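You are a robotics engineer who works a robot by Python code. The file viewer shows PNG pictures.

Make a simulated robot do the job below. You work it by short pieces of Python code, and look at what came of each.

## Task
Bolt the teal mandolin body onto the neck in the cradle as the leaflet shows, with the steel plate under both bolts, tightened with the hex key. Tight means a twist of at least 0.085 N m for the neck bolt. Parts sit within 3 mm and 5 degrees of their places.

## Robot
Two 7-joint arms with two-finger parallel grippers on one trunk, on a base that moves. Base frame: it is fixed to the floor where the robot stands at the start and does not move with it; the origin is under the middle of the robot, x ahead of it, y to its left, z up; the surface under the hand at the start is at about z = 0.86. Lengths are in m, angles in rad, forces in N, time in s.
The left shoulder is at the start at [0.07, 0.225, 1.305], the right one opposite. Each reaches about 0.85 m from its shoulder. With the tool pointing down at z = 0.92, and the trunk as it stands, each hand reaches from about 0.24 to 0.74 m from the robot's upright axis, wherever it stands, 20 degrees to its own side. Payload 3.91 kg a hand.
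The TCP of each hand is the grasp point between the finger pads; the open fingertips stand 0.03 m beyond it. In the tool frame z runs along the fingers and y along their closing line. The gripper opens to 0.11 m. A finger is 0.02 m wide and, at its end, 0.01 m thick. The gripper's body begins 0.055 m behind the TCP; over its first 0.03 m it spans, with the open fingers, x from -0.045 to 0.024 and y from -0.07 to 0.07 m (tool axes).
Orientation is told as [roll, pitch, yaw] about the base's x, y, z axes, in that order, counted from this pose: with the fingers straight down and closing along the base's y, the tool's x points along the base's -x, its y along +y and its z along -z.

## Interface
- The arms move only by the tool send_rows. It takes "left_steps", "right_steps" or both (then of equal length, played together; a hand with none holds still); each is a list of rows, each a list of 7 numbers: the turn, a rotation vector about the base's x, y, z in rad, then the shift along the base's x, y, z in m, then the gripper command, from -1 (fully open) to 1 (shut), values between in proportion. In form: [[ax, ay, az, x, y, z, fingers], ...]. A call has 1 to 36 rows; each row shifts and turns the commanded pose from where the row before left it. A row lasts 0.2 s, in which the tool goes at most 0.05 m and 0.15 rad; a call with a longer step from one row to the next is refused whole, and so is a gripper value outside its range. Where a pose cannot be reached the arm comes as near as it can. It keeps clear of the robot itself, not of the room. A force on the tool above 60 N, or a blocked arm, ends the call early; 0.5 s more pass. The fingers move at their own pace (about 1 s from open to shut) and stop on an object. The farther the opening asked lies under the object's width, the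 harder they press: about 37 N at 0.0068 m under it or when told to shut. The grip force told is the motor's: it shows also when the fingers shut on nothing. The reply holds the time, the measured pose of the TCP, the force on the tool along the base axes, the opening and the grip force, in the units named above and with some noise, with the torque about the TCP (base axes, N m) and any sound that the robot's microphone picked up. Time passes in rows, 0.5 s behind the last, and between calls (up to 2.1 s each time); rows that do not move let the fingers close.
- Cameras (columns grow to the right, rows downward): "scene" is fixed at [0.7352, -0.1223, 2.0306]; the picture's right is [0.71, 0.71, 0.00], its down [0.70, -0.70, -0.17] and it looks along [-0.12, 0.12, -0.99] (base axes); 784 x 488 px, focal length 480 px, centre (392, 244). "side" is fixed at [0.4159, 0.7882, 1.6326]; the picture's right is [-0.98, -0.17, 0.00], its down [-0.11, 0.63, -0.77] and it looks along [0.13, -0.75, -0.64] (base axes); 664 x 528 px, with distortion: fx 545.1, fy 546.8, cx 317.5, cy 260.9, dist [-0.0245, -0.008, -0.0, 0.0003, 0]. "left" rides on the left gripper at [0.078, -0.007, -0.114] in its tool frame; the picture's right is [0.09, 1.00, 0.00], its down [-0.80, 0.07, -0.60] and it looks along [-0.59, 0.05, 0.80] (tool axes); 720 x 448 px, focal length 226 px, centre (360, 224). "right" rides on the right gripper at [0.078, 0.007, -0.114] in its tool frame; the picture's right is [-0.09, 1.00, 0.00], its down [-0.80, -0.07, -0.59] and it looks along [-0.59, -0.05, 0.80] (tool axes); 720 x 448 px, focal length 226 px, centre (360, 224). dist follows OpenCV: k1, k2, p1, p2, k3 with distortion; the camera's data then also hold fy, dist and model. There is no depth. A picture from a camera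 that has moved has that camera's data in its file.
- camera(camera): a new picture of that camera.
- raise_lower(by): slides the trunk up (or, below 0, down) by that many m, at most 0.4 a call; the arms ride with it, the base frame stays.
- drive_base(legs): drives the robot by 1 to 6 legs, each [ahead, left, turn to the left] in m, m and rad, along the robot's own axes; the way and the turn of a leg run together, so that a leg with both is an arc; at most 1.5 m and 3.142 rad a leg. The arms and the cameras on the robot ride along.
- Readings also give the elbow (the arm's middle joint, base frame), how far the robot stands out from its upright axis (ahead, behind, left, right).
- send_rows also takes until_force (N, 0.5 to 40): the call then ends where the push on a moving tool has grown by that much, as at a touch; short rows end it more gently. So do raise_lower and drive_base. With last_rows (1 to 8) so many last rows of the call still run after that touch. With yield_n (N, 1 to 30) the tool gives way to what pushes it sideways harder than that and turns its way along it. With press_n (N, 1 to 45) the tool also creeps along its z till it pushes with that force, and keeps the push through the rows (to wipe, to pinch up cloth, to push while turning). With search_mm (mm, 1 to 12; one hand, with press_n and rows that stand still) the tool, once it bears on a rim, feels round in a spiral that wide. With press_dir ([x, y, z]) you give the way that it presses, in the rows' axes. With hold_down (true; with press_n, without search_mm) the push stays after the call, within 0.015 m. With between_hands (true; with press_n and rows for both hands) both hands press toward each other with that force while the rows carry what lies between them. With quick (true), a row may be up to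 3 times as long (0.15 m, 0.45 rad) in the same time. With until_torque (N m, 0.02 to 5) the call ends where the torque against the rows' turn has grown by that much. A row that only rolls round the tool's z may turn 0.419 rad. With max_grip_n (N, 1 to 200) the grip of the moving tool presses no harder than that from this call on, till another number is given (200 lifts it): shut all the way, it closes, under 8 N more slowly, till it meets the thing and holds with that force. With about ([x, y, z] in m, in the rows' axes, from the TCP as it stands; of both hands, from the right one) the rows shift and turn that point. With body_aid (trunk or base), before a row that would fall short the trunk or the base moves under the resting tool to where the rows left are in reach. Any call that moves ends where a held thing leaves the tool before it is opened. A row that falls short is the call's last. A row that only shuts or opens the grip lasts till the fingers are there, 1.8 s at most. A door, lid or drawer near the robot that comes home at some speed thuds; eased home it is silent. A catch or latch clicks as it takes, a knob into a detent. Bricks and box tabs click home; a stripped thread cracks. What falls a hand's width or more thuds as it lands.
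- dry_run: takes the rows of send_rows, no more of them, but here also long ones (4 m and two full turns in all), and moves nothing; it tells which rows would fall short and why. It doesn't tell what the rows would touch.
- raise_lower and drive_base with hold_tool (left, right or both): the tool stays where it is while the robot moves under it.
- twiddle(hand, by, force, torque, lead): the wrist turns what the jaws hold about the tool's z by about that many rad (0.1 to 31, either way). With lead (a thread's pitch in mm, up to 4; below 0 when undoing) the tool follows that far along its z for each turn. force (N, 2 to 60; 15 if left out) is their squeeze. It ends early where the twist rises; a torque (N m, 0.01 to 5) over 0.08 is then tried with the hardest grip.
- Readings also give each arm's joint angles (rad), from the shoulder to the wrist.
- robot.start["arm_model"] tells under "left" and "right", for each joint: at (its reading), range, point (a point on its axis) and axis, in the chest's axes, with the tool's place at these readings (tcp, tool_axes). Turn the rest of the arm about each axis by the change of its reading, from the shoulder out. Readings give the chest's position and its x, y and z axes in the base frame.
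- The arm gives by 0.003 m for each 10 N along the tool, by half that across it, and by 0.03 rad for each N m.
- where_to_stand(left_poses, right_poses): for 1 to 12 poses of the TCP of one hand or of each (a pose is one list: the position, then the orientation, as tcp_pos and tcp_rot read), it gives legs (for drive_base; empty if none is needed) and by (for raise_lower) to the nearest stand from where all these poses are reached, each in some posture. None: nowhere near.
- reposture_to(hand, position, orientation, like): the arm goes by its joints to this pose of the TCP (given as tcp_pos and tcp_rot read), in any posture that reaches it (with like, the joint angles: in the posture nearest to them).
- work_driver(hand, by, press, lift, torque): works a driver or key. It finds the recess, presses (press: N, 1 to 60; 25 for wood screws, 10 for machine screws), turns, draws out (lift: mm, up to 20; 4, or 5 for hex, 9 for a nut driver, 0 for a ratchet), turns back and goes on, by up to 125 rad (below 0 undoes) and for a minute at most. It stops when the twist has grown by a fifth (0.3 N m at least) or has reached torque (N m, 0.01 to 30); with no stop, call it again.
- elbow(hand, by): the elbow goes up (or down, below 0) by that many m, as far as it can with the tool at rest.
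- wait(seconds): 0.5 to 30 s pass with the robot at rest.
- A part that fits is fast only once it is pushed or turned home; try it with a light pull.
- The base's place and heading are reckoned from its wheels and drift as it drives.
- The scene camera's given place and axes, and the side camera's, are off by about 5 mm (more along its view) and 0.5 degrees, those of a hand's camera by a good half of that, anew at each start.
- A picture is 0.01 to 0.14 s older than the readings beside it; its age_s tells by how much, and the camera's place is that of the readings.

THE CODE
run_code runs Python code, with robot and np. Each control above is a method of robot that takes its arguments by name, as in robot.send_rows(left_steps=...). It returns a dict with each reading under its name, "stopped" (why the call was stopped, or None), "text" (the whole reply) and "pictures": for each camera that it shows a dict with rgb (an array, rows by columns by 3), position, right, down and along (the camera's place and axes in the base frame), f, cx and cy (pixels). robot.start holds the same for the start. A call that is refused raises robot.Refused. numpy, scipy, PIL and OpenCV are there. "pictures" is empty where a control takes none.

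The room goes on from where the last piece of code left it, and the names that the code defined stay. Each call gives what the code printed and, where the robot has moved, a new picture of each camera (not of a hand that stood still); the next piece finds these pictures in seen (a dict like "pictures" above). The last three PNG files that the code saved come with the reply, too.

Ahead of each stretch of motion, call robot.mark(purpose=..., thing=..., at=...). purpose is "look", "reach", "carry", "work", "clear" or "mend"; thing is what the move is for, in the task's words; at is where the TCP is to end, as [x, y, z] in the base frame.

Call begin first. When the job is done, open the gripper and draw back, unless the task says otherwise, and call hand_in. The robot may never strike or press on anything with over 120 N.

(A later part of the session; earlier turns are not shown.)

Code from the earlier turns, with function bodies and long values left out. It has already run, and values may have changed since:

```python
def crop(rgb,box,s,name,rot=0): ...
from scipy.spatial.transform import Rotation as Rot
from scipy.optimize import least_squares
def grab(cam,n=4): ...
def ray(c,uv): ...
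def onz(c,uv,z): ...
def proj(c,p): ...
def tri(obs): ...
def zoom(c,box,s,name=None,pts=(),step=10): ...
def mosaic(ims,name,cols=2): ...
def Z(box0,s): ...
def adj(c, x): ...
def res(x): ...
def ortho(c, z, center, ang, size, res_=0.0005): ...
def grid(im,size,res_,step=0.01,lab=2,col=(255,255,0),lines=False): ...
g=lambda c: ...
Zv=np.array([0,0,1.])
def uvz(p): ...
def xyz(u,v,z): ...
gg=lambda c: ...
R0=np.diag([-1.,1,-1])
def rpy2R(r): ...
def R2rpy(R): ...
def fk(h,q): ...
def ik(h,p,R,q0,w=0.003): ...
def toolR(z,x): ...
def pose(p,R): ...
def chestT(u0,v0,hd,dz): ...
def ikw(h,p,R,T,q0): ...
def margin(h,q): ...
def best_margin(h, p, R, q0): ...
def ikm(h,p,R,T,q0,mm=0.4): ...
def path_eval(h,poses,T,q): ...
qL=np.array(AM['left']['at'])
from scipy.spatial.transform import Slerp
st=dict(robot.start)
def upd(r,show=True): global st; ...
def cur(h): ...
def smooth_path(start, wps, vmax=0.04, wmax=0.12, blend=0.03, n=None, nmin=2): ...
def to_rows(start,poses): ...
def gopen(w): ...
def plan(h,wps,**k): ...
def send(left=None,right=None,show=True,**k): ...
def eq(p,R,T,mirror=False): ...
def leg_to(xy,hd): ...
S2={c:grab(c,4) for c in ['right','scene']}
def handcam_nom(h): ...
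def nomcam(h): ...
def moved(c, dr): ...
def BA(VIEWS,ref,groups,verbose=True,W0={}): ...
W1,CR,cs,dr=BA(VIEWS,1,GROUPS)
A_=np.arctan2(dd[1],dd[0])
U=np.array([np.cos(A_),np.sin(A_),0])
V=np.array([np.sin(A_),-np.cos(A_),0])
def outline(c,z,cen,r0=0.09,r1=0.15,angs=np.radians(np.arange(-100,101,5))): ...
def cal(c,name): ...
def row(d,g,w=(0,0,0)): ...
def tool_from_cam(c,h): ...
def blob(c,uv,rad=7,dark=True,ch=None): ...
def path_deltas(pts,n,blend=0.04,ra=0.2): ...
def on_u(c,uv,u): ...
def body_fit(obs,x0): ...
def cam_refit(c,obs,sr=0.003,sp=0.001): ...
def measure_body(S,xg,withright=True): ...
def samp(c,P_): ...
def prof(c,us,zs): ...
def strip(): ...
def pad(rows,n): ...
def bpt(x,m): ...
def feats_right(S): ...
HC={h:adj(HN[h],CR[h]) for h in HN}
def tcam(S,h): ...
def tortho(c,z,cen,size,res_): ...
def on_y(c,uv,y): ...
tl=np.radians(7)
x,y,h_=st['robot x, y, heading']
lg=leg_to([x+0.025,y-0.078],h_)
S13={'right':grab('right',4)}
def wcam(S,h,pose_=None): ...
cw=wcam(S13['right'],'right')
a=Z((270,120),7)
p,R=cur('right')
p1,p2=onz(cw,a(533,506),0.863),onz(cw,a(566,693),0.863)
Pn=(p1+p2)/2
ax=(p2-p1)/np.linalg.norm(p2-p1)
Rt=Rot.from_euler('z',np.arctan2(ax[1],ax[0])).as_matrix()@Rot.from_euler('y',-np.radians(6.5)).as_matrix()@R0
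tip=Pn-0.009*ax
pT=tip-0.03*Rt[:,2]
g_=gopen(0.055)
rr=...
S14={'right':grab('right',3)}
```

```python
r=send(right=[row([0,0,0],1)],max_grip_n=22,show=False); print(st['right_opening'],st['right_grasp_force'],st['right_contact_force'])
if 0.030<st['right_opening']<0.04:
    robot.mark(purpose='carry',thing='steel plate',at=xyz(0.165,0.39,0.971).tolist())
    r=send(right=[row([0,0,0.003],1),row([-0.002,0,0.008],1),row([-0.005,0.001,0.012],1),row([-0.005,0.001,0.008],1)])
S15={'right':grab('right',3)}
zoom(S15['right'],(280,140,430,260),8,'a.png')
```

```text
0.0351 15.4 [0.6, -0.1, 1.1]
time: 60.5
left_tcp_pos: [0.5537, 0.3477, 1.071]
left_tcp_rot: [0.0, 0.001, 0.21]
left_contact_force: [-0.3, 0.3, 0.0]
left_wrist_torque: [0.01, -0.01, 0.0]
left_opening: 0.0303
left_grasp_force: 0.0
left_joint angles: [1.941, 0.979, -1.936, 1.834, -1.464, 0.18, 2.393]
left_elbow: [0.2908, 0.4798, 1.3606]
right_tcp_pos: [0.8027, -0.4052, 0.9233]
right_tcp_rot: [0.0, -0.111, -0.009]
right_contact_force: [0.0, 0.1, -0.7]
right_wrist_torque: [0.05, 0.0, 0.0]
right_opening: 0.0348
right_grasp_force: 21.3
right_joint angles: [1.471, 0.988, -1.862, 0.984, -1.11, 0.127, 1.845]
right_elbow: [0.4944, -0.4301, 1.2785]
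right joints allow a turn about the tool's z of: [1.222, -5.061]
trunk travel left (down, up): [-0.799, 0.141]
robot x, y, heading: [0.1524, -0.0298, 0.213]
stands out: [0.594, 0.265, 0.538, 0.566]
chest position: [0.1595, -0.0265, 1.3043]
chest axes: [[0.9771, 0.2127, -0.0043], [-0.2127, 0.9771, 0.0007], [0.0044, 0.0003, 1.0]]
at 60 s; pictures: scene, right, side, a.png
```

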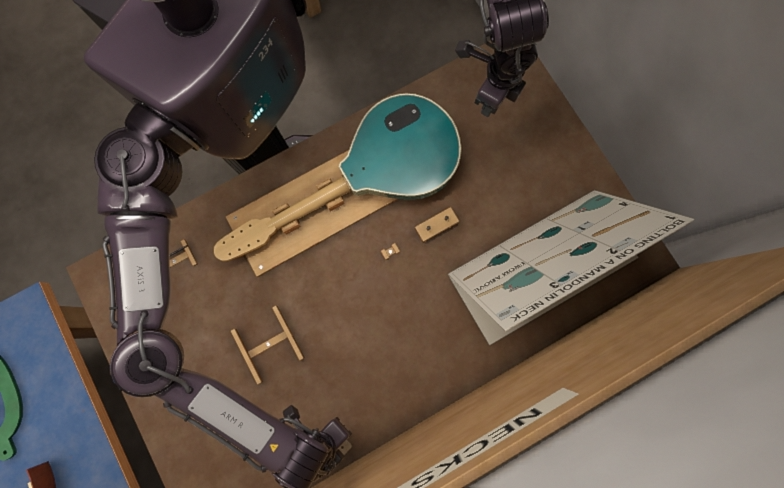

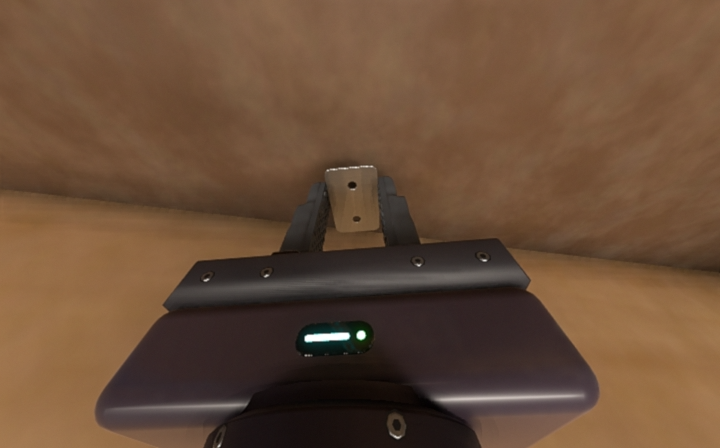

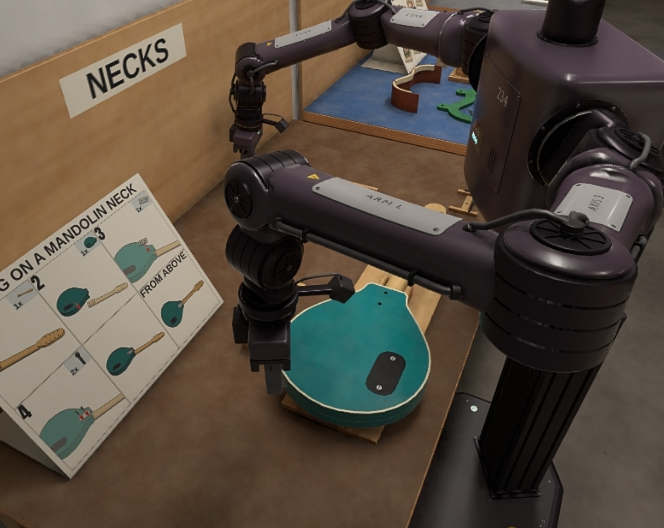

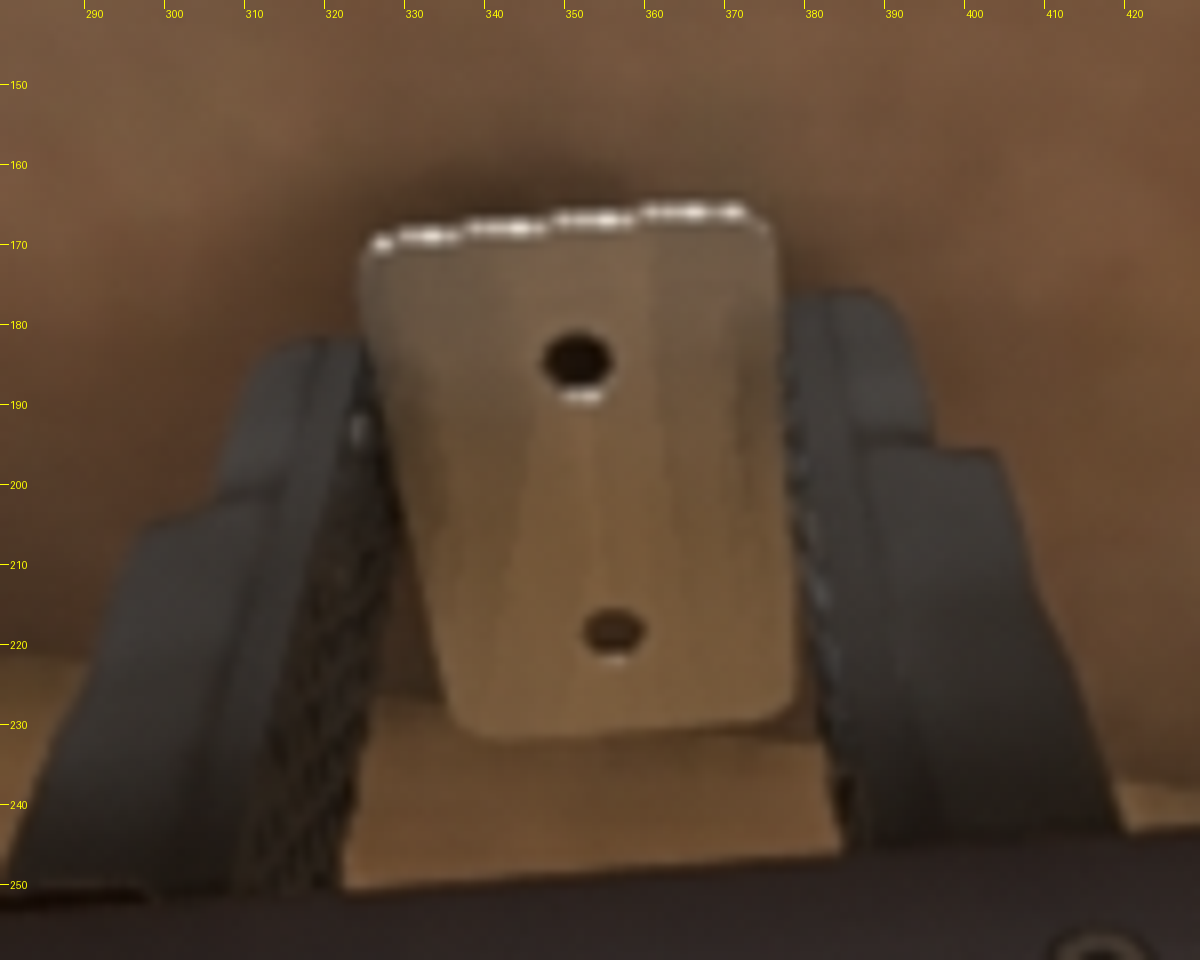

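```python
Rpick=rpy2R([-0.002,-0.116,-0.010]); nt=Rpick.T@Zv
def onplane(c,uv,n,d): o_,r_=ray(c,uv); return o_+r_*(d-o_@n)/(r_@n)
a=Z((280,140),8); ct=tcam(S15['right'],'right')
for dd in (-0.027,-0.028,-0.029,-0.030):
    h1,h2=onplane(ct,a(578,364),nt,dd),onplane(ct,a(615,634),nt,dd)
    print(dd,h1,h2,np.linalg.norm(h1-h2),np.linalg.norm(onplane(ct,a(362,300),nt,dd)-onplane(ct,a(780,268),nt,dd)),np.linalg.norm(onplane(ct,a(565,222),nt,dd)-onplane(ct,a(622,731),nt,dd)))
TB=chestT(0.08,0.062,np.radians(-15.5),0)
for app in (0,30,50,70):
  for pos in ([-0.02,0.46,1.0],[-0.05,0.5,1.02],[0.03,0.48,1.0]):
    zt=np.cos(np.radians(app))*V+np.sin(np.radians(app))*U
    Rh=toolR(zt,Zv); kp=xyz(*pos)
    Rk=toolR(-Zv,-U)
    sl=Slerp([0,1],Rot.from_matrix([Rk,Rh])); p0=xyz(-0.302,0.3225,0.895); p1=xyz(-0.29,0.34,0.96)
    poses=[(p0,Rk),(p1,Rk)]+[(p1+(kp-0.024*zt-p1)*t,sl(t).as_matrix()) for t in (0.25,0.5,0.75,1)]
    a_=path_eval('right',poses,TB,[1.6,1.5,-2.0,1.9,-1.1,0.2,0.5])
    b_=path_eval('left',[(kp+z*Zv,toolR(-Zv,np.cross(Zv,zt))) for z in (0.06,0.11)],TB,qL)
    print(app,pos,'R %.4f %.2f j%d'%(a_[0],*a_[1]),a_[2][-1],'L %.4f %.2f j%d'%(b_[0],*b_[1]))
```

```text
-0.027 [0.007  0.0003 0.0264] [-0.0242  0.0002  0.03  ] 0.0313532931615066 0.034859831792723214 0.05834994289219026
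-0.028 [0.0064 0.0002 0.0274] [-0.025   0.0002  0.0311] 0.031591582360682595 0.03512477115199591 0.05879341022087318
-0.029 [0.0059 0.0001 0.0285] [-0.0257  0.0001  0.0322] 0.031829871559858613 0.035389710511268595 0.05923687754955609
-0.03 [0.0053 0.     0.0296] [-0.0265 -0.      0.0333] 0.03206816075903461 0.03565464987054128 0.05968034487823902
0 [-0.02, 0.46, 1.0] R 0.0310 0.01 j3 [ 1.5623  0.2321 -2.5606  2.2251 -0.3703 -2.0021 -0.2745] L 0.0000 0.28 j2
0 [-0.05, 0.5, 1.02] R 0.0969 0.01 j2 [ 2.1003 -0.3964 -2.5606  2.2974 -1.4611 -0.8535  1.3704] L 0.0000 0.16 j2
0 [0.03, 0.48, 1.0] R 0.1036 0.01 j2 [ 1.9239 -0.3964 -2.5481  2.1297 -1.4611 -1.0329  1.2174] L 0.0000 0.40 j5
30 [-0.02, 0.46, 1.0] R 0.0454 0.01 j5 [ 1.5879  0.2413 -2.5606  2.2555 -1.3034 -2.0021  0.5091] L 0.0000 0.28 j2
30 [-0.05, 0.5, 1.02] R 0.0455 0.01 j5 [ 1.648   0.3245 -2.5606  2.2305 -1.4611 -2.0021  0.6751] L 0.0000 0.16 j2
30 [0.03, 0.48, 1.0] R 0.0227 0.01 j3 [ 1.575   0.0909 -2.5606  2.1335 -1.2318 -2.0021  0.5082] L 0.0000 0.40 j5
50 [-0.02, 0.46, 1.0] R 0.0117 0.01 j3 [ 0.9274  1.2027 -2.1631  2.0837  0.8782  0.2607 -2.2874] L 0.0000 0.28 j2
50 [-0.05, 0.5, 1.02] R 0.0052 0.01 j3 [-0.1986  1.2172 -0.6797  2.0802  0.313   0.3901 -2.354 ] L 0.0000 0.16 j2
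50 [0.03, 0.48, 1.0] R 0.0129 0.01 j3 [ 0.9689  1.0277 -2.1658  2.0451  0.9009  0.1102 -2.2891] L 0.0000 0.40 j5
70 [-0.02, 0.46, 1.0] R 0.0286 0.01 j2 [ 1.108   1.2222 -2.1623  1.9415  0.608   0.6088 -2.1491] L 0.0000 0.08 j7
70 [-0.05, 0.5, 1.02] R 0.0003 0.01 j4 [ 1.1902  1.2521 -2.1309  1.8688  0.5801  0.6786 -2.0273] L 0.0000 0.17 j2
70 [0.03, 0.48, 1.0] R 0.0074 0.01 j3 [ 1.1261  1.0659 -2.1556  1.9115  0.6317  0.4754 -2.1237] L 0.0000 0.14 j7
at 60 s; pictures: none, as the robot has not moved
```

```python
PH1,PH2=onplane(ct,a(578,364),nt,-0.029),onplane(ct,a(615,634),nt,-0.029); PC=(PH1+PH2)/2
Rplace=Rot.from_euler('z',A_+0.0037+0.011).as_matrix()@Rpick
print(uvz(Rplace@(PH2-PH1)))
pPlace=xyz(0.1744,0.390,0.9415)-Rplace@PC; print(uvz(pPlace))
x,y,h_=st['robot x, y, heading']; tb=xyz(0.08,0.062,0); hb=np.radians(-15.5)
Rz=Rot.from_euler('z',h_-hb).as_matrix()
pre=pPlace+0.055*Zv
pI=Rz@(pre-tb)+np.array([x,y,0]); RI=Rz@Rplace; print(uvz(pI))
p,R=cur('right')
rr=plan('right',[(p+np.array([-0.06,0.03,0.07]),R,1),(pI,RI,1)],vmax=0.035,wmax=0.11)
t=robot.dry_run(right_steps=rr)['text']; print(len(rr),t)
```

```text
[ 0.0318 -0.0001 -0.    ]
[0.161  0.3901 0.9705]
[0.2367 0.4076 1.0255]
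22 every row is in reach
at 60 s; pictures: scene, side
```

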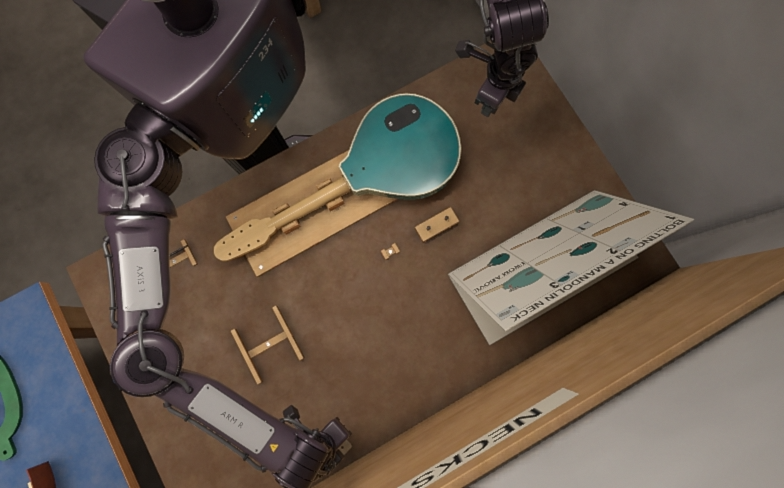

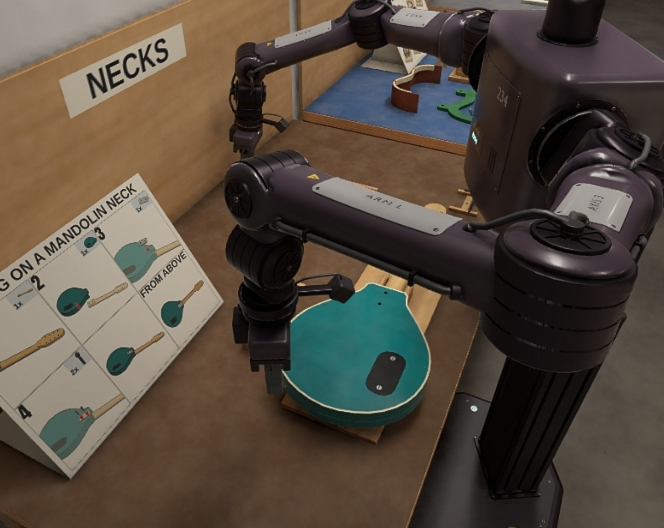

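```python
r=send(right=rr,show=False); print(st['stopped'],st['right_opening'])
if st['stopped'] is None and st['right_opening']>0.03:
    r=upd(robot.drive_base(legs=[leg_to(tb,hb)]))
S16={c:grab(c,4) for c in ['right','left']}
zoom(S16['right'],(270,90,440,260),7,'a.png')
```

```text
None 0.0348
time: 68.3
left_tcp_pos: [0.6095, 0.2186, 1.0714]
left_tcp_rot: [-0.003, 0.0, -0.261]
left_contact_force: [0.2, 0.3, 0.0]
left_wrist_torque: [-0.02, 0.07, -0.01]
left_opening: 0.0303
left_grasp_force: 0.0
left_joint angles: [1.944, 0.976, -1.943, 1.833, -1.457, 0.18, 2.395]
left_elbow: [0.4379, 0.448, 1.3669]
right_tcp_pos: [0.4188, 0.057, 1.0276]
right_tcp_rot: [-0.004, -0.116, 1.314]
right_contact_force: [-1.1, -0.2, -0.2]
right_wrist_torque: [0.01, -0.01, 0.03]
right_opening: 0.0348
right_grasp_force: 21.3
right_joint angles: [1.737, 0.086, -1.758, 1.943, -1.239, 0.051, 1.861]
right_elbow: [0.3813, -0.2528, 1.3528]
trunk travel left (down, up): [-0.8, 0.14]
robot x, y, heading: [0.0821, 0.0623, -0.261]
stands out: [0.521, 0.265, 0.541, 0.295]
chest position: [0.0908, 0.0653, 1.3056]
chest axes: [[0.9673, -0.2536, -0.0037], [0.2536, 0.9673, -0.002], [0.0041, 0.001, 1.0]]
at 68 s; pictures: scene, right, left, side, a.png
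```

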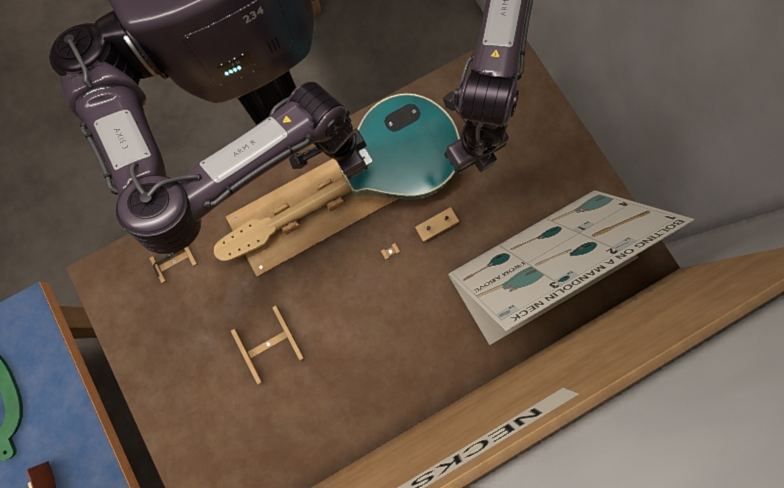

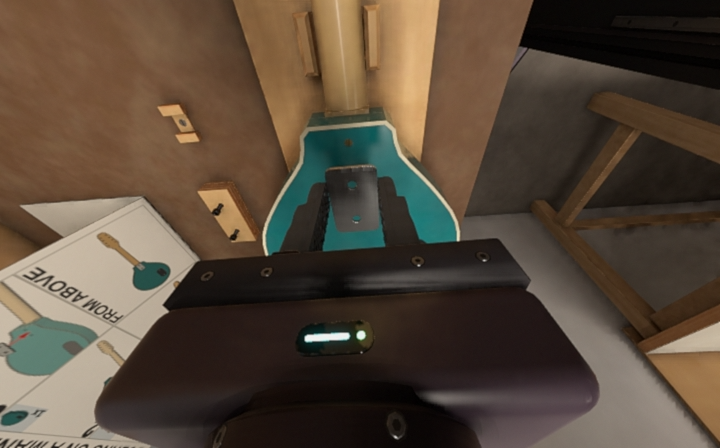

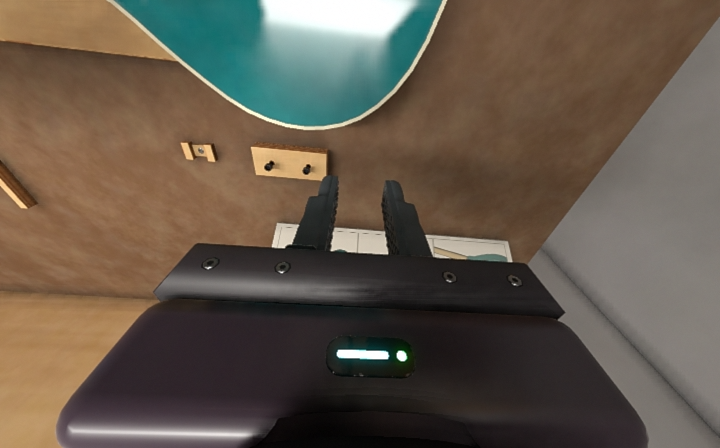

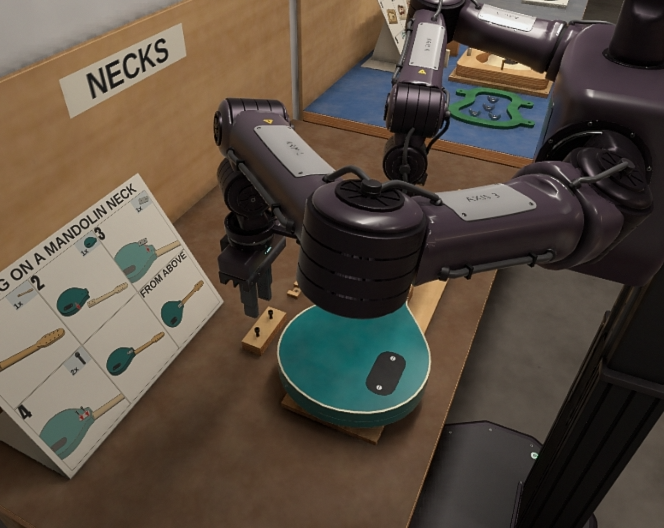

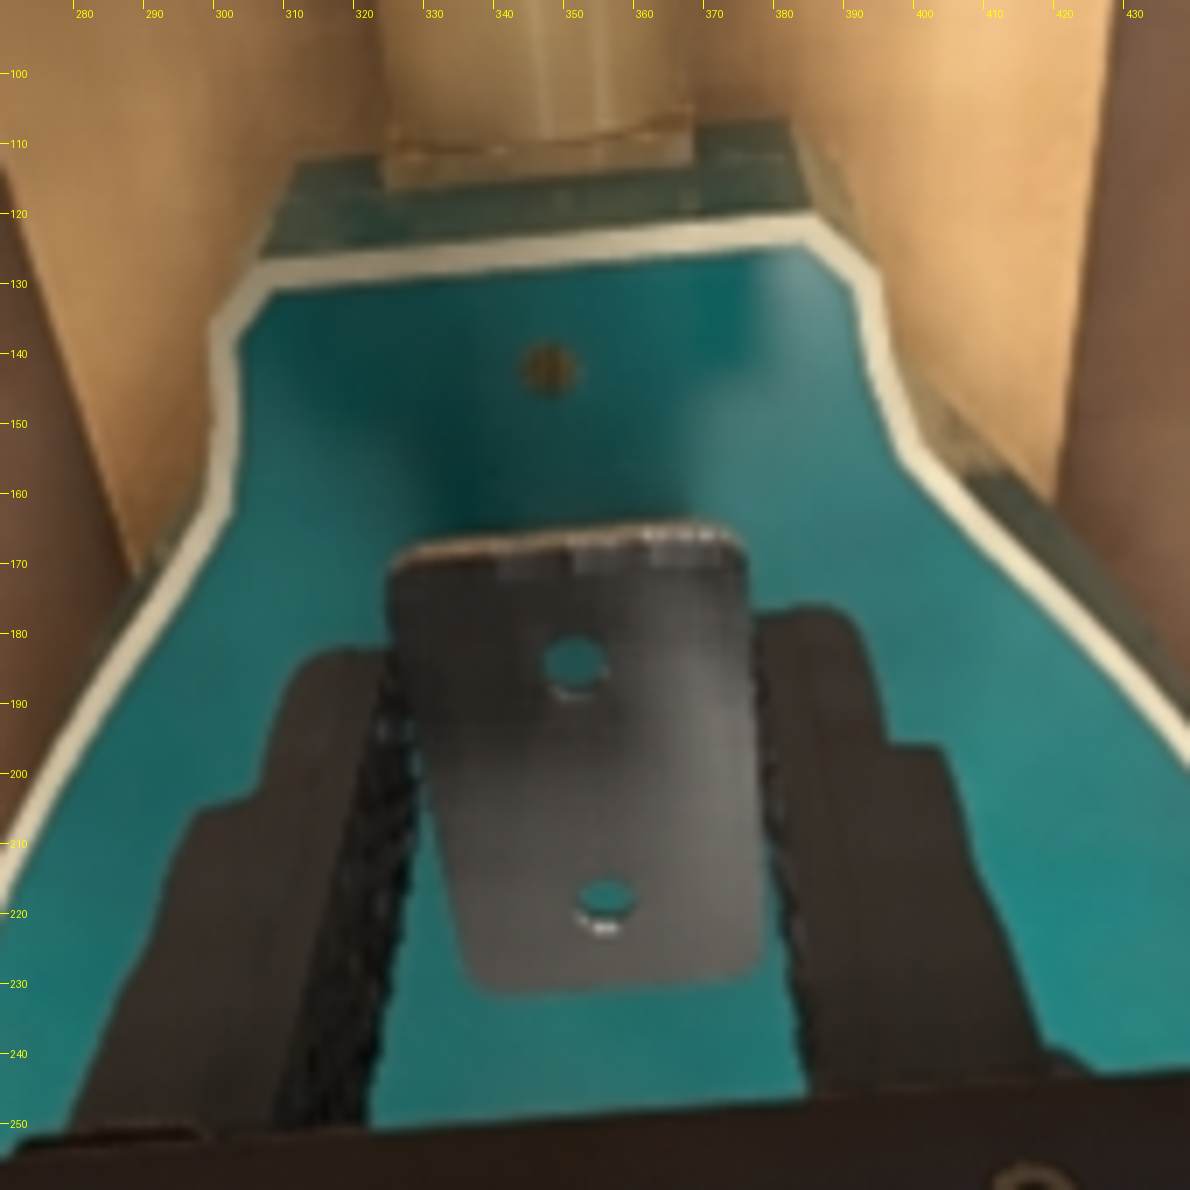

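```python
def ridge(c,P0,nv,half=0.004):
    ts=np.arange(-half,half+1e-9,0.0001); P_=P0[:,None,:]+ts[None,:,None]*nv[:,None,:]
    im=samp(c,P_); val=im[...,0]; out=[]; q=[]
    for v in val:
        i=v.argmax(); lo=v[:max(i,1)].min(); hi=v[i:].min(); pk=v[i]
        # half-level crossings on each side
        a_=i
        while a_>0 and v[a_]>(pk+lo)/2: a_-=1
        b_=i
        while b_<len(v)-1 and v[b_]>(pk+hi)/2: b_+=1
        out.append((ts[a_]+0.00005,ts[b_]-0.00005)); q.append((pk-lo,pk-hi))
    return np.array(out),np.array(q)
c2=cs[6]
b1=onz(c2,blob(S2['right'],(358.4,163.4),6)[:2],0.912); b2=onz(c2,blob(S2['right'],(361.1,191.3),6)[:2],0.912)
ea=(b2-b1)/np.linalg.norm(b2-b1); eb=np.cross(ea,Zv); print(np.linalg.norm(b2-b1),np.degrees(np.arctan2(ea[1],ea[0])))
pts=[];nr=[]
for v in np.arange(-0.027,0.0271,0.003): pts.append((-0.0146,v)); nr.append((-1,0))
for sg in (-1,1):
    for u in np.arange(-0.006,0.0081,0.002): pts.append((u,sg*(0.0385+(u+0.008)*0.25))); nr.append((-0.24,sg*0.97))
    for u in np.arange(0.018,0.06,0.004): pts.append((u,sg*(0.0445+(u-0.0125)*0.83))); nr.append((-0.64,sg*0.77))
pts=np.array(pts);nr=np.array(nr)
P0=b1+pts[:,:1]*ea+pts[:,1:]*eb; NV=nr[:,:1]*ea+nr[:,1:]*eb
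e,q=ridge(c2,P0,NV,0.005); print(np.c_[pts*1000,e*1000,q].round(1))
```

```text
0.03203612423044573 74.08301282707129
[[-14.6 -27.   -1.9   1.9 143.5 212.3]
 [-14.6 -24.   -1.9   1.7 151.4 212.2]
 [-14.6 -21.   -1.8   1.7 158.6 216.9]
 [-14.6 -18.   -1.9   1.9 160.3 214.2]
 [-14.6 -15.   -2.    1.8 168.8 216. ]
 [-14.6 -12.   -2.    1.6 173.7 212.3]
 [-14.6  -9.   -1.9   1.8 176.5 214.8]
 [-14.6  -6.   -2.    1.8 178.8 209.8]
 [-14.6  -3.   -2.1   1.5 182.1 209.2]
 [-14.6  -0.   -2.    1.6 184.8 210.5]
 [-14.6   3.   -2.    1.8 181.3 205.8]
 [-14.6   6.   -2.2   1.6 185.3 204.1]
 [-14.6   9.   -2.1   1.5 190.  204.8]
 [-14.6  12.   -2.    1.6 191.1 206.6]
 [-14.6  15.   -2.1   1.8 191.3 203.7]
 [-14.6  18.   -2.3   1.5 194.7 204.2]
 [-14.6  21.   -2.1   1.5 196.9 209.7]
 [-14.6  24.   -2.1   1.7 193.4 202.7]
 [-14.6  27.   -2.2   1.6 191.3 194.8]
 [ -6.  -39.   -1.2   2.2 127.3 172.6]
 [ -4.  -39.5  -1.5   2.  125.1 166.1]
 [ -2.  -40.   -1.6   2.1 122.1 165.1]
 [  0.  -40.5  -1.6   1.8 127.5 179.6]
 [  2.  -41.   -1.8   1.7 120.9 173.7]
 [  4.  -41.5  -1.7   2.  121.5 186. ]
 [  6.  -42.   -1.5   2.2 115.6 179.7]
 [  8.  -42.5  -1.3   2.3 116.2 187.7]
 [ 18.  -49.1  -2.5   1.3  59.  184.8]
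 [ 22.  -52.4  -2.    1.3  37.2 186.8]
 [ 26.  -55.7  -2.2   1.3  22.8 169.5]
 [ 30.  -59.   -1.4   1.6  22.7 171.1]
 [ 34.  -62.3  -1.4   1.9  19.3 164. ]
 [ 38.  -65.7  -0.3   2.2  23.6 182.6]
 [ 42.  -69.   -0.7   2.5  56.7 179. ]
 [ 46.  -72.3  -0.8   2.6  98.9 194.3]
 [ 50.  -75.6  -0.8   2.6 118.  197.5]
 [ 54.  -78.9  -1.    1.8 117.  184.9]
 [ 58.  -82.3  -1.5   0.8  89.  145.8]
 [ -6.   39.   -0.9   3.  191.7 182.9]
 [ -4.   39.5  -0.9   2.9 189.5 182.3]
 [ -2.   40.   -1.    2.8 185.1 181.1]
 [  0.   40.5  -1.1   2.5 182.1 179.1]
 [  2.   41.   -1.3   2.4 178.5 175.9]
 [  4.   41.5  -1.3   2.5 179.9 179.7]
 [  6.   42.   -1.3   2.5 189.2 192.1]
 [  8.   42.5  -1.2   2.6 192.2 185.1]
 [ 18.   49.1  -2.3   1.3 194.6 195.8]
 [ 22.   52.4  -2.4   1.3 198.6 200.9]
 [ 26.   55.7  -2.4   1.4 196.9 196.8]
 [ 30.   59.   -2.3   1.5 193.4 193.8]
 [ 34.   62.3  -1.9   1.8 192.1 200.8]
 [ 38.   65.7  -1.8   2.1 193.  195.2]
 [ 42.   69.   -1.5   2.3 182.6 188.6]
 [ 46.   72.3  -1.3   2.4 181.6 189.2]
 [ 50.   75.6  -1.2   2.5 171.7 182. ]
 [ 54.   78.9  -1.3   2.5 171.  182. ]
 [ 58.   82.3  -1.3   2.6 166.  181.4]]
at 68 s; pictures: none, as the robot has not moved
```

```python
mid=e.mean(1); n0=19; n1=19
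mid_s=mid.copy(); mid_s[:n0]=mid[:n0].mean(); sym=(mid[n0:n0+n1]+mid[n0+n1:])/2; mid_s[n0:n0+n1]=sym; mid_s[n0+n1:]=sym
TP=pts+nr*mid_s[:,None]; TN=nr.copy()
def fit_nose(c,x0,fixz=None,verbose=True):
    # x = B1 (x,y,z), heading
    x=np.array(x0,float)
    def frame(x):
        ea=np.array([np.cos(x[3]),np.sin(x[3]),0]); eb=np.cross(ea,Zv)
        return x[:3]+TP[:,:1]*ea+TP[:,1:]*eb, TN[:,:1]*ea+TN[:,1:]*eb
    for it,half in enumerate((0.009,0.005,0.0045)):
        P0,NV=frame(x); e,q=ridge(c,P0,NV,half); wd=e[:,1]-e[:,0]
        ok=(q.min(1)>20)&(q[:,1]>60)&(wd>0.0025)&(wd<0.0048)
        px=proj(c,P0+NV*e.mean(1)[:,None])[ok]; ok_i=np.where(ok)[0]
        D=np.array([ray(c,uv)[1] for uv in px])
        def f(y):
            P0,NV=frame(y); Q=c['position']+D*((y[2]-c['position'][2])/D[:,2])[:,None]
            return np.r_[((Q-P0[ok])*NV[ok]).sum(1)/0.00012,(y[2]-x0[2])/(fixz or 0.005)]
        s=least_squares(f,x,x_scale=1e-3,loss='soft_l1'); x=s.x
    if verbose: print('nose fit n=%d rms %.2f mm'%(ok.sum(),s.fun[:-1].std()*0.12),uvz(x[:3]),'heading %.4f'%(x[3]-A_))
    return x
cw=wcam(S16['right'],'right'); a=Z((270,90),7)
b=onz(cw,a(549,369),0.939); print(uvz(b))
xn=fit_nose(cw,np.r_[b,A_]); xn2=fit_nose(cw,np.r_[b,A_],0.0003)
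p,R=cur('right'); print('plate holes',uvz(p+R@PH1),uvz(p+R@PH2))
print(onplane(ct,a(576,667),nt,-0.029)-PH1,onplane(ct,a(607,904),nt,-0.029)-PH2)
print('rest',uvz(onz(cw,blob(S16['right'],(182.5,123),4)[:2],0.862)),uvz(W1['rest']))
```

```text
[0.1602 0.3913 0.939 ]
nose fit n=49 rms 0.16 mm [0.1601 0.3914 0.9395] heading 0.0024
nose fit n=49 rms 0.16 mm [0.1602 0.3914 0.9393] heading 0.0024
plate holes [0.1654 0.3879 0.9986] [0.1973 0.3874 0.9986]
[ 0.0002  0.     -0.    ] [ 0.0001 -0.0001 -0.    ]
rest [0.1539 0.5828 0.862 ] [0.1529 0.5787 0.8613]
at 68 s; pictures: none, as the robot has not moved
```

```python
def plate_goal(xn,dz):
    p,R=cur('right'); d=R@(PH2-PH1); dyaw=xn[3]-np.arctan2(d[1],d[0])
    Rg=Rot.from_euler('z',dyaw).as_matrix()@R
    c_=xn[:3]+0.016*np.array([np.cos(xn[3]),np.sin(xn[3]),0])+(0.0025+dz)*Zv
    return c_-Rg@PC,Rg,dyaw
pg,Rg,dy=plate_goal(xn,0.005); print(uvz(pg),dy)
rr=plan('right',[(pg+0.02*Zv,Rg,1),(pg,Rg,1)],n=6,blend=0.01)
r=send(right=rr,show=False); print(uvz(cur('right')[0]),st['right_tcp_rot'],st['right_contact_force'])
S17={'right':grab('right',5)}
cw=wcam(S17['right'],'right'); xn=fit_nose(cw,xn,0.001)
p,R=cur('right'); print('plate holes',uvz(p+R@PH1),uvz(p+R@PH2)); pg,Rg,dy=plate_goal(xn,0.0); print(uvz(pg-p),dy)
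zoom(S17['right'],(280,140,430,260),8,'a.png',pts=[proj(cw,xn[:3])-.5,proj(HC['right'],PH1)-.5,proj(HC['right'],PH2)-.5])
```

```text
[0.1627 0.3914 0.976 ] -0.0124381050676865
[0.1615 0.39   0.9761] [-0.001, -0.115, 1.305] [0.9, 0.1, 0.1]
nose fit n=38 rms 0.18 mm [0.1593 0.3898 0.9383] heading 0.0026
plate holes [0.1589 0.3899 0.9471] [0.1908 0.3897 0.9471]
[ 0.0005 -0.     -0.0063] -0.0035605007596180016
at 70 s; pictures: scene, right, side, a.png
```

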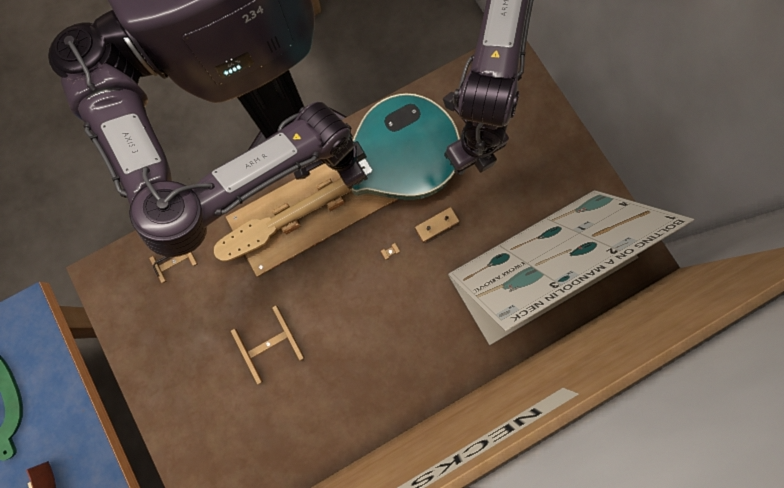

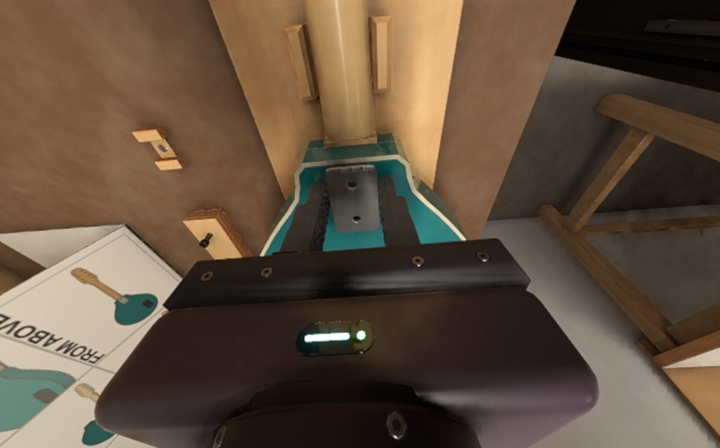

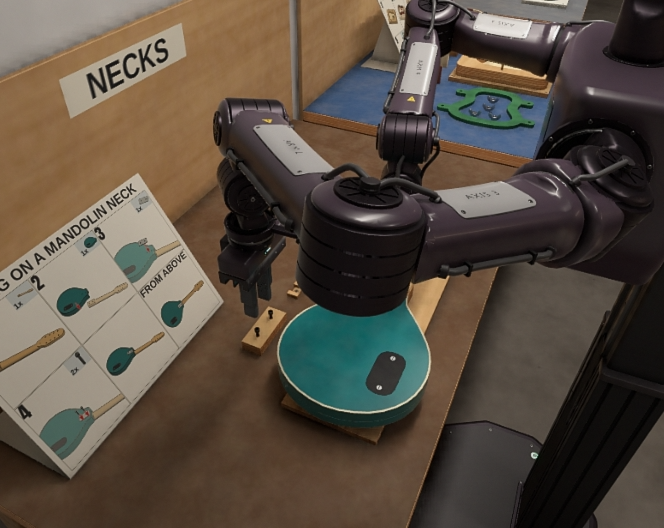

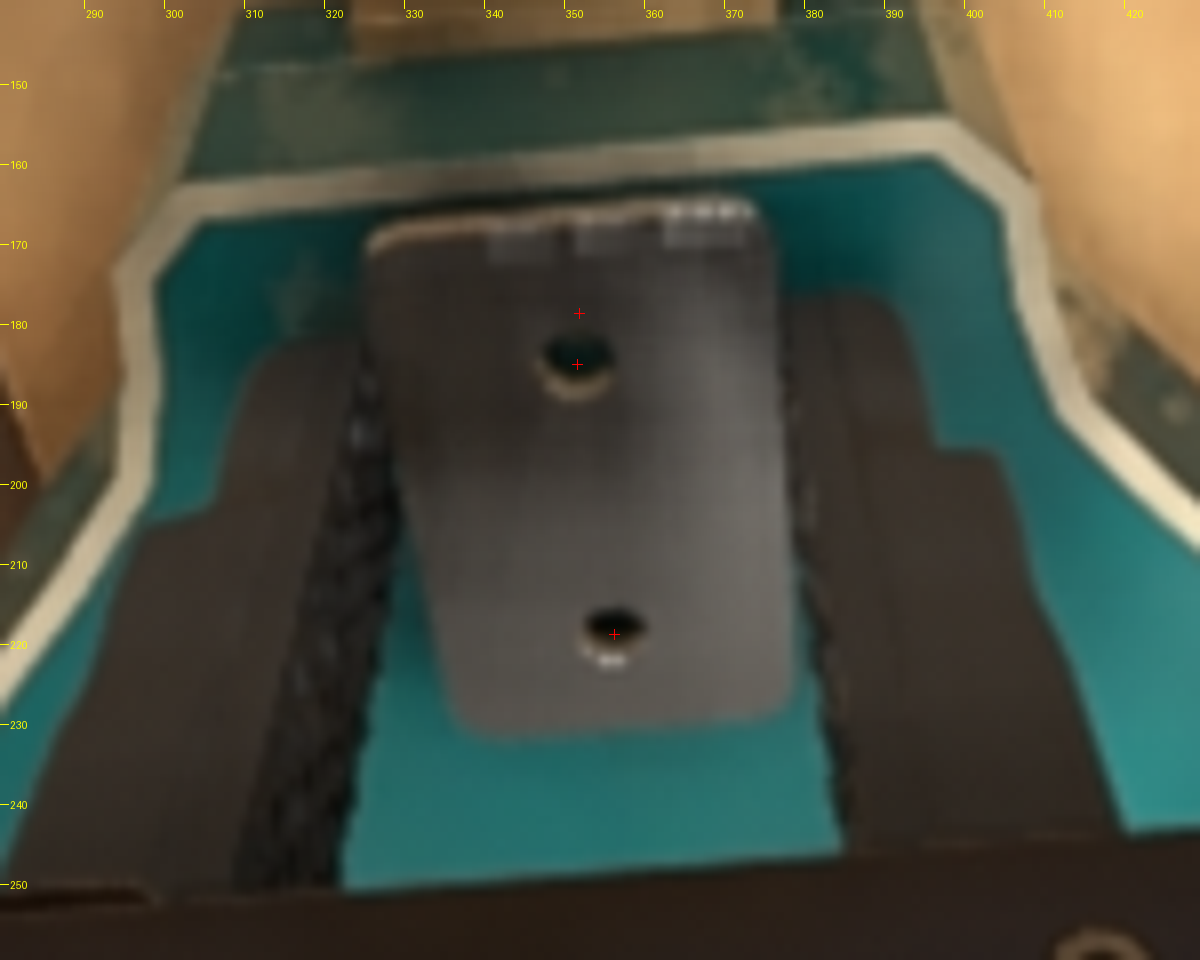

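```python
rr=[row(0.0003*U-0.0015*Zv,1)]+[row(-0.0012*Zv,1)]*7
r=send(right=rr,until_force=2.0,show=False); print(st['stopped'],uvz(cur('right')[0]),st['right_tcp_rot'],st['right_contact_force'])
S18={'right':grab('right',6)}
cw=wcam(S18['right'],'right'); xn=fit_nose(cw,xn,0.002)
p,R=cur('right'); print('plate holes',uvz(p+R@PH1),uvz(p+R@PH2)); pg,Rg,dy=plate_goal(xn,0.0); print(uvz(pg-p),dy)
zoom(gg(S18['right']),(280,140,430,260),8,'a.png',pts=[proj(cw,xn[:3])-.5,proj(HC['right'],PH1)-.5,proj(HC['right'],PH2)-.5])
sz=(0.1,0.1); grid(ortho(gg(cw),xn[2]+0.0025,xn[:3]+0.016*U,xn[3]+np.pi/2,sz,0.0001),sz,0.0001,step=0.002,lab=4,lines=True).save('b.png')
```

```text
stopped in row 5 (right hand): the force on the tool changed by as much as was asked; the commanded pose now lies on the row's line, as far along as the tool got [0.1627 0.3919 0.9734] [-0.001, -0.115, 1.305] [0.1, 0.3, -0.9]
nose fit n=38 rms 0.19 mm [0.1599 0.3916 0.9398] heading 0.0039
plate holes [0.1601 0.3918 0.9444] [0.1919 0.3917 0.9444]
[-0.0001 -0.0002 -0.0021] -0.0022587046153821344
at 71 s; pictures: scene, right, side, a.png, b.png
```

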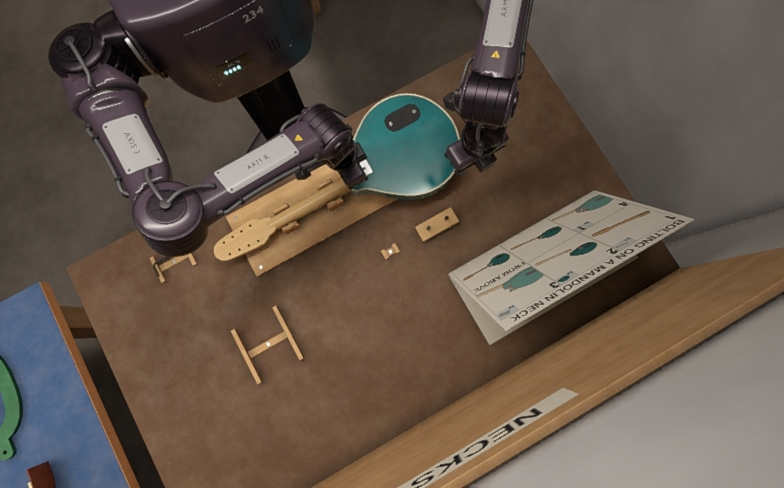

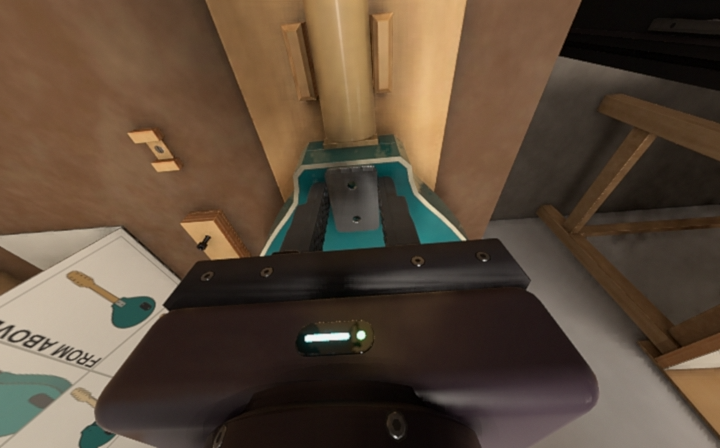

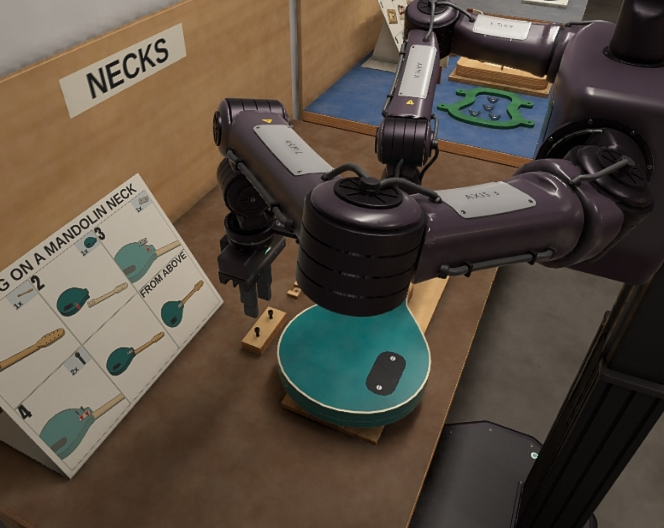

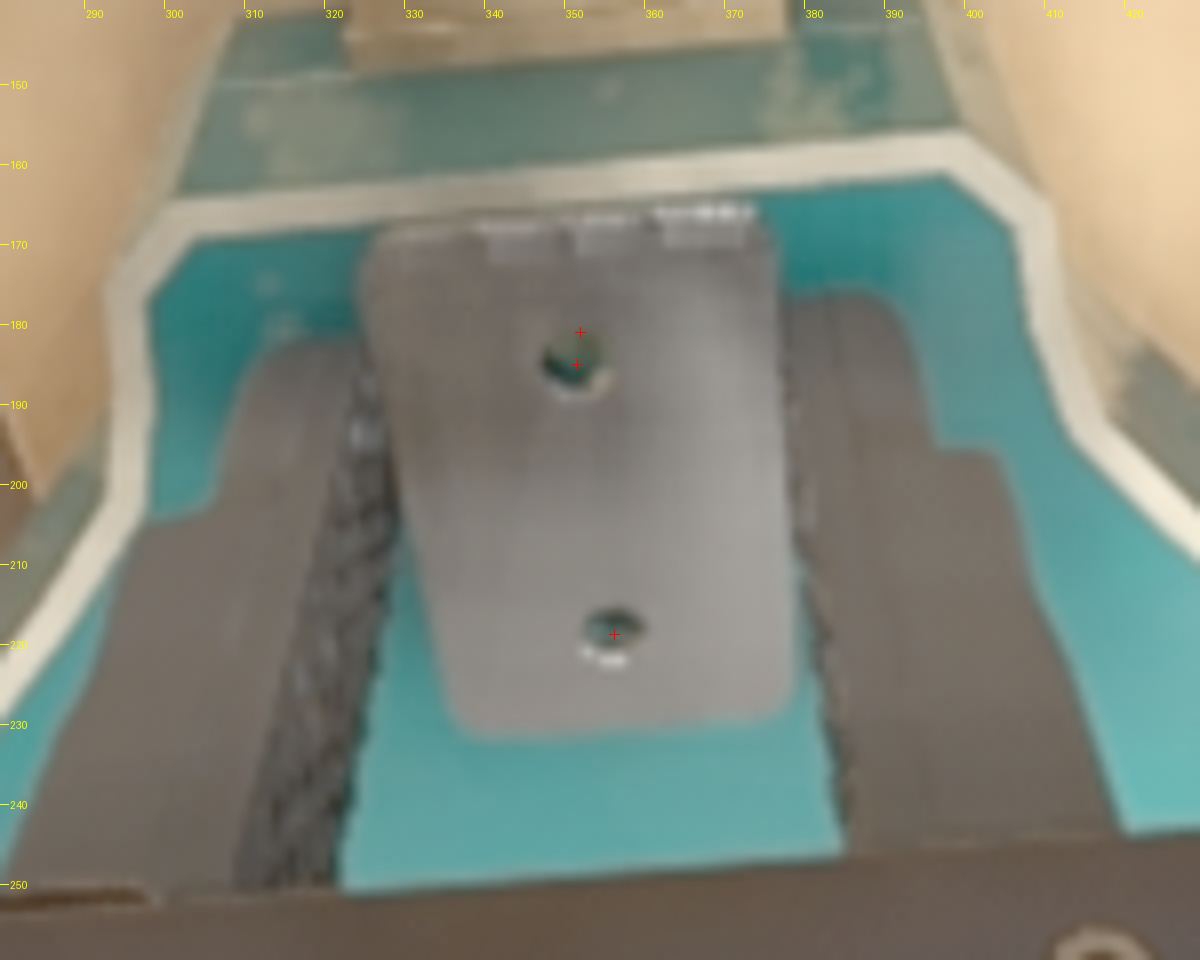

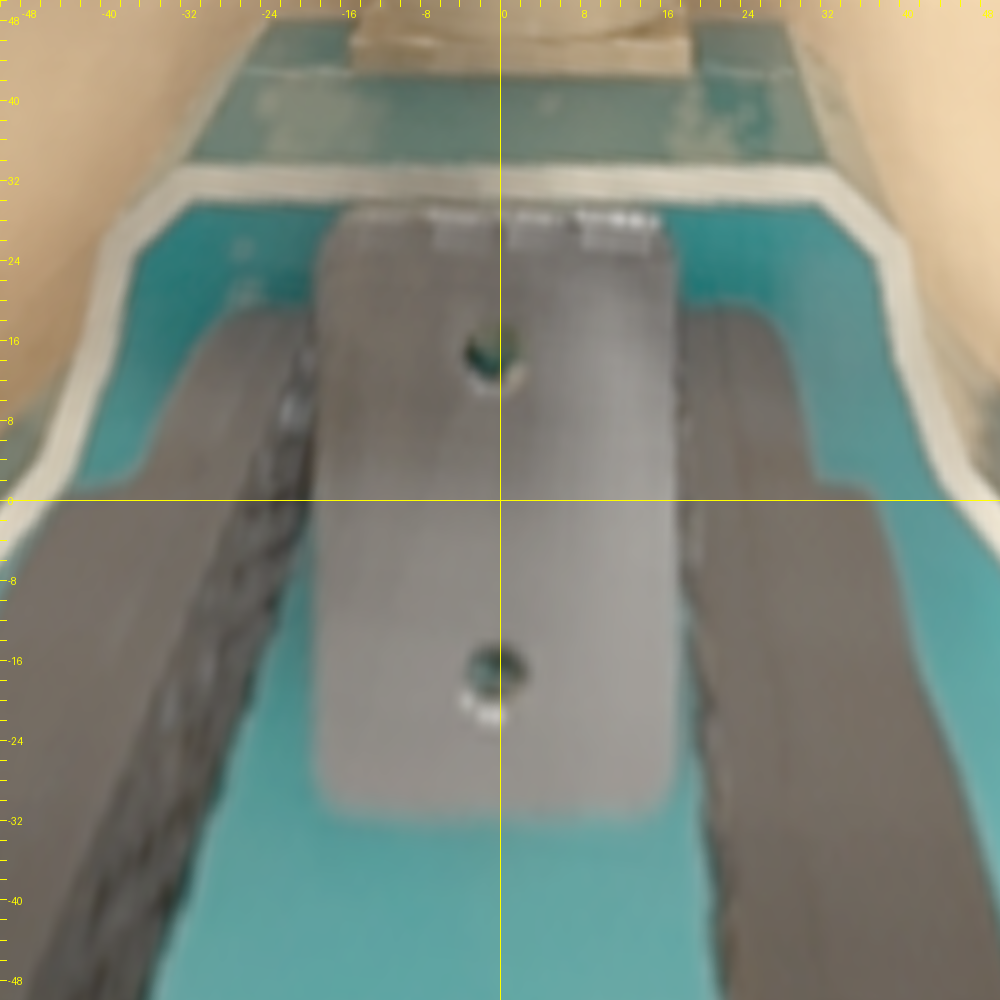

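```python
rr=[row(-0.0011*Zv-0.0002*V,1),row(-0.001*Zv,1)]+[row([0,0,0],1)]*3
r=send(right=rr,show=False); print(st['stopped'],uvz(cur('right')[0]),st['right_tcp_rot'],st['right_mean force'],st['right_wrist_torque'])
S18={'right':grab('right',6)}
cw=wcam(S18['right'],'right'); xn=fit_nose(cw,xn,0.002)
p,R=cur('right'); print('plate holes',uvz(p+R@PH1),uvz(p+R@PH2)); pg,Rg,dy=plate_goal(xn,0.0); print(uvz(pg-p),dy)
sz=(0.1,0.1); grid(ortho(gg(cw),xn[2]+0.0025,xn[:3]+0.016*U,xn[3]+np.pi/2,sz,0.0001),sz,0.0001,step=0.002,lab=4,lines=True).save('b.png')
```

```text
None [0.1625 0.3907 0.9716] [0.0, -0.115, 1.301] [0.41, -0.16, 6.69] [-0.03, 0.11, 0.03]
nose fit n=41 rms 0.18 mm [0.1589 0.3904 0.9384] heading -0.0012
plate holes [0.1599 0.3906 0.9426] [0.1917 0.3906 0.9426]
[-0.0009 -0.0002 -0.0017] -0.0034636932439000567
at 72 s; pictures: scene, side, b.png
```

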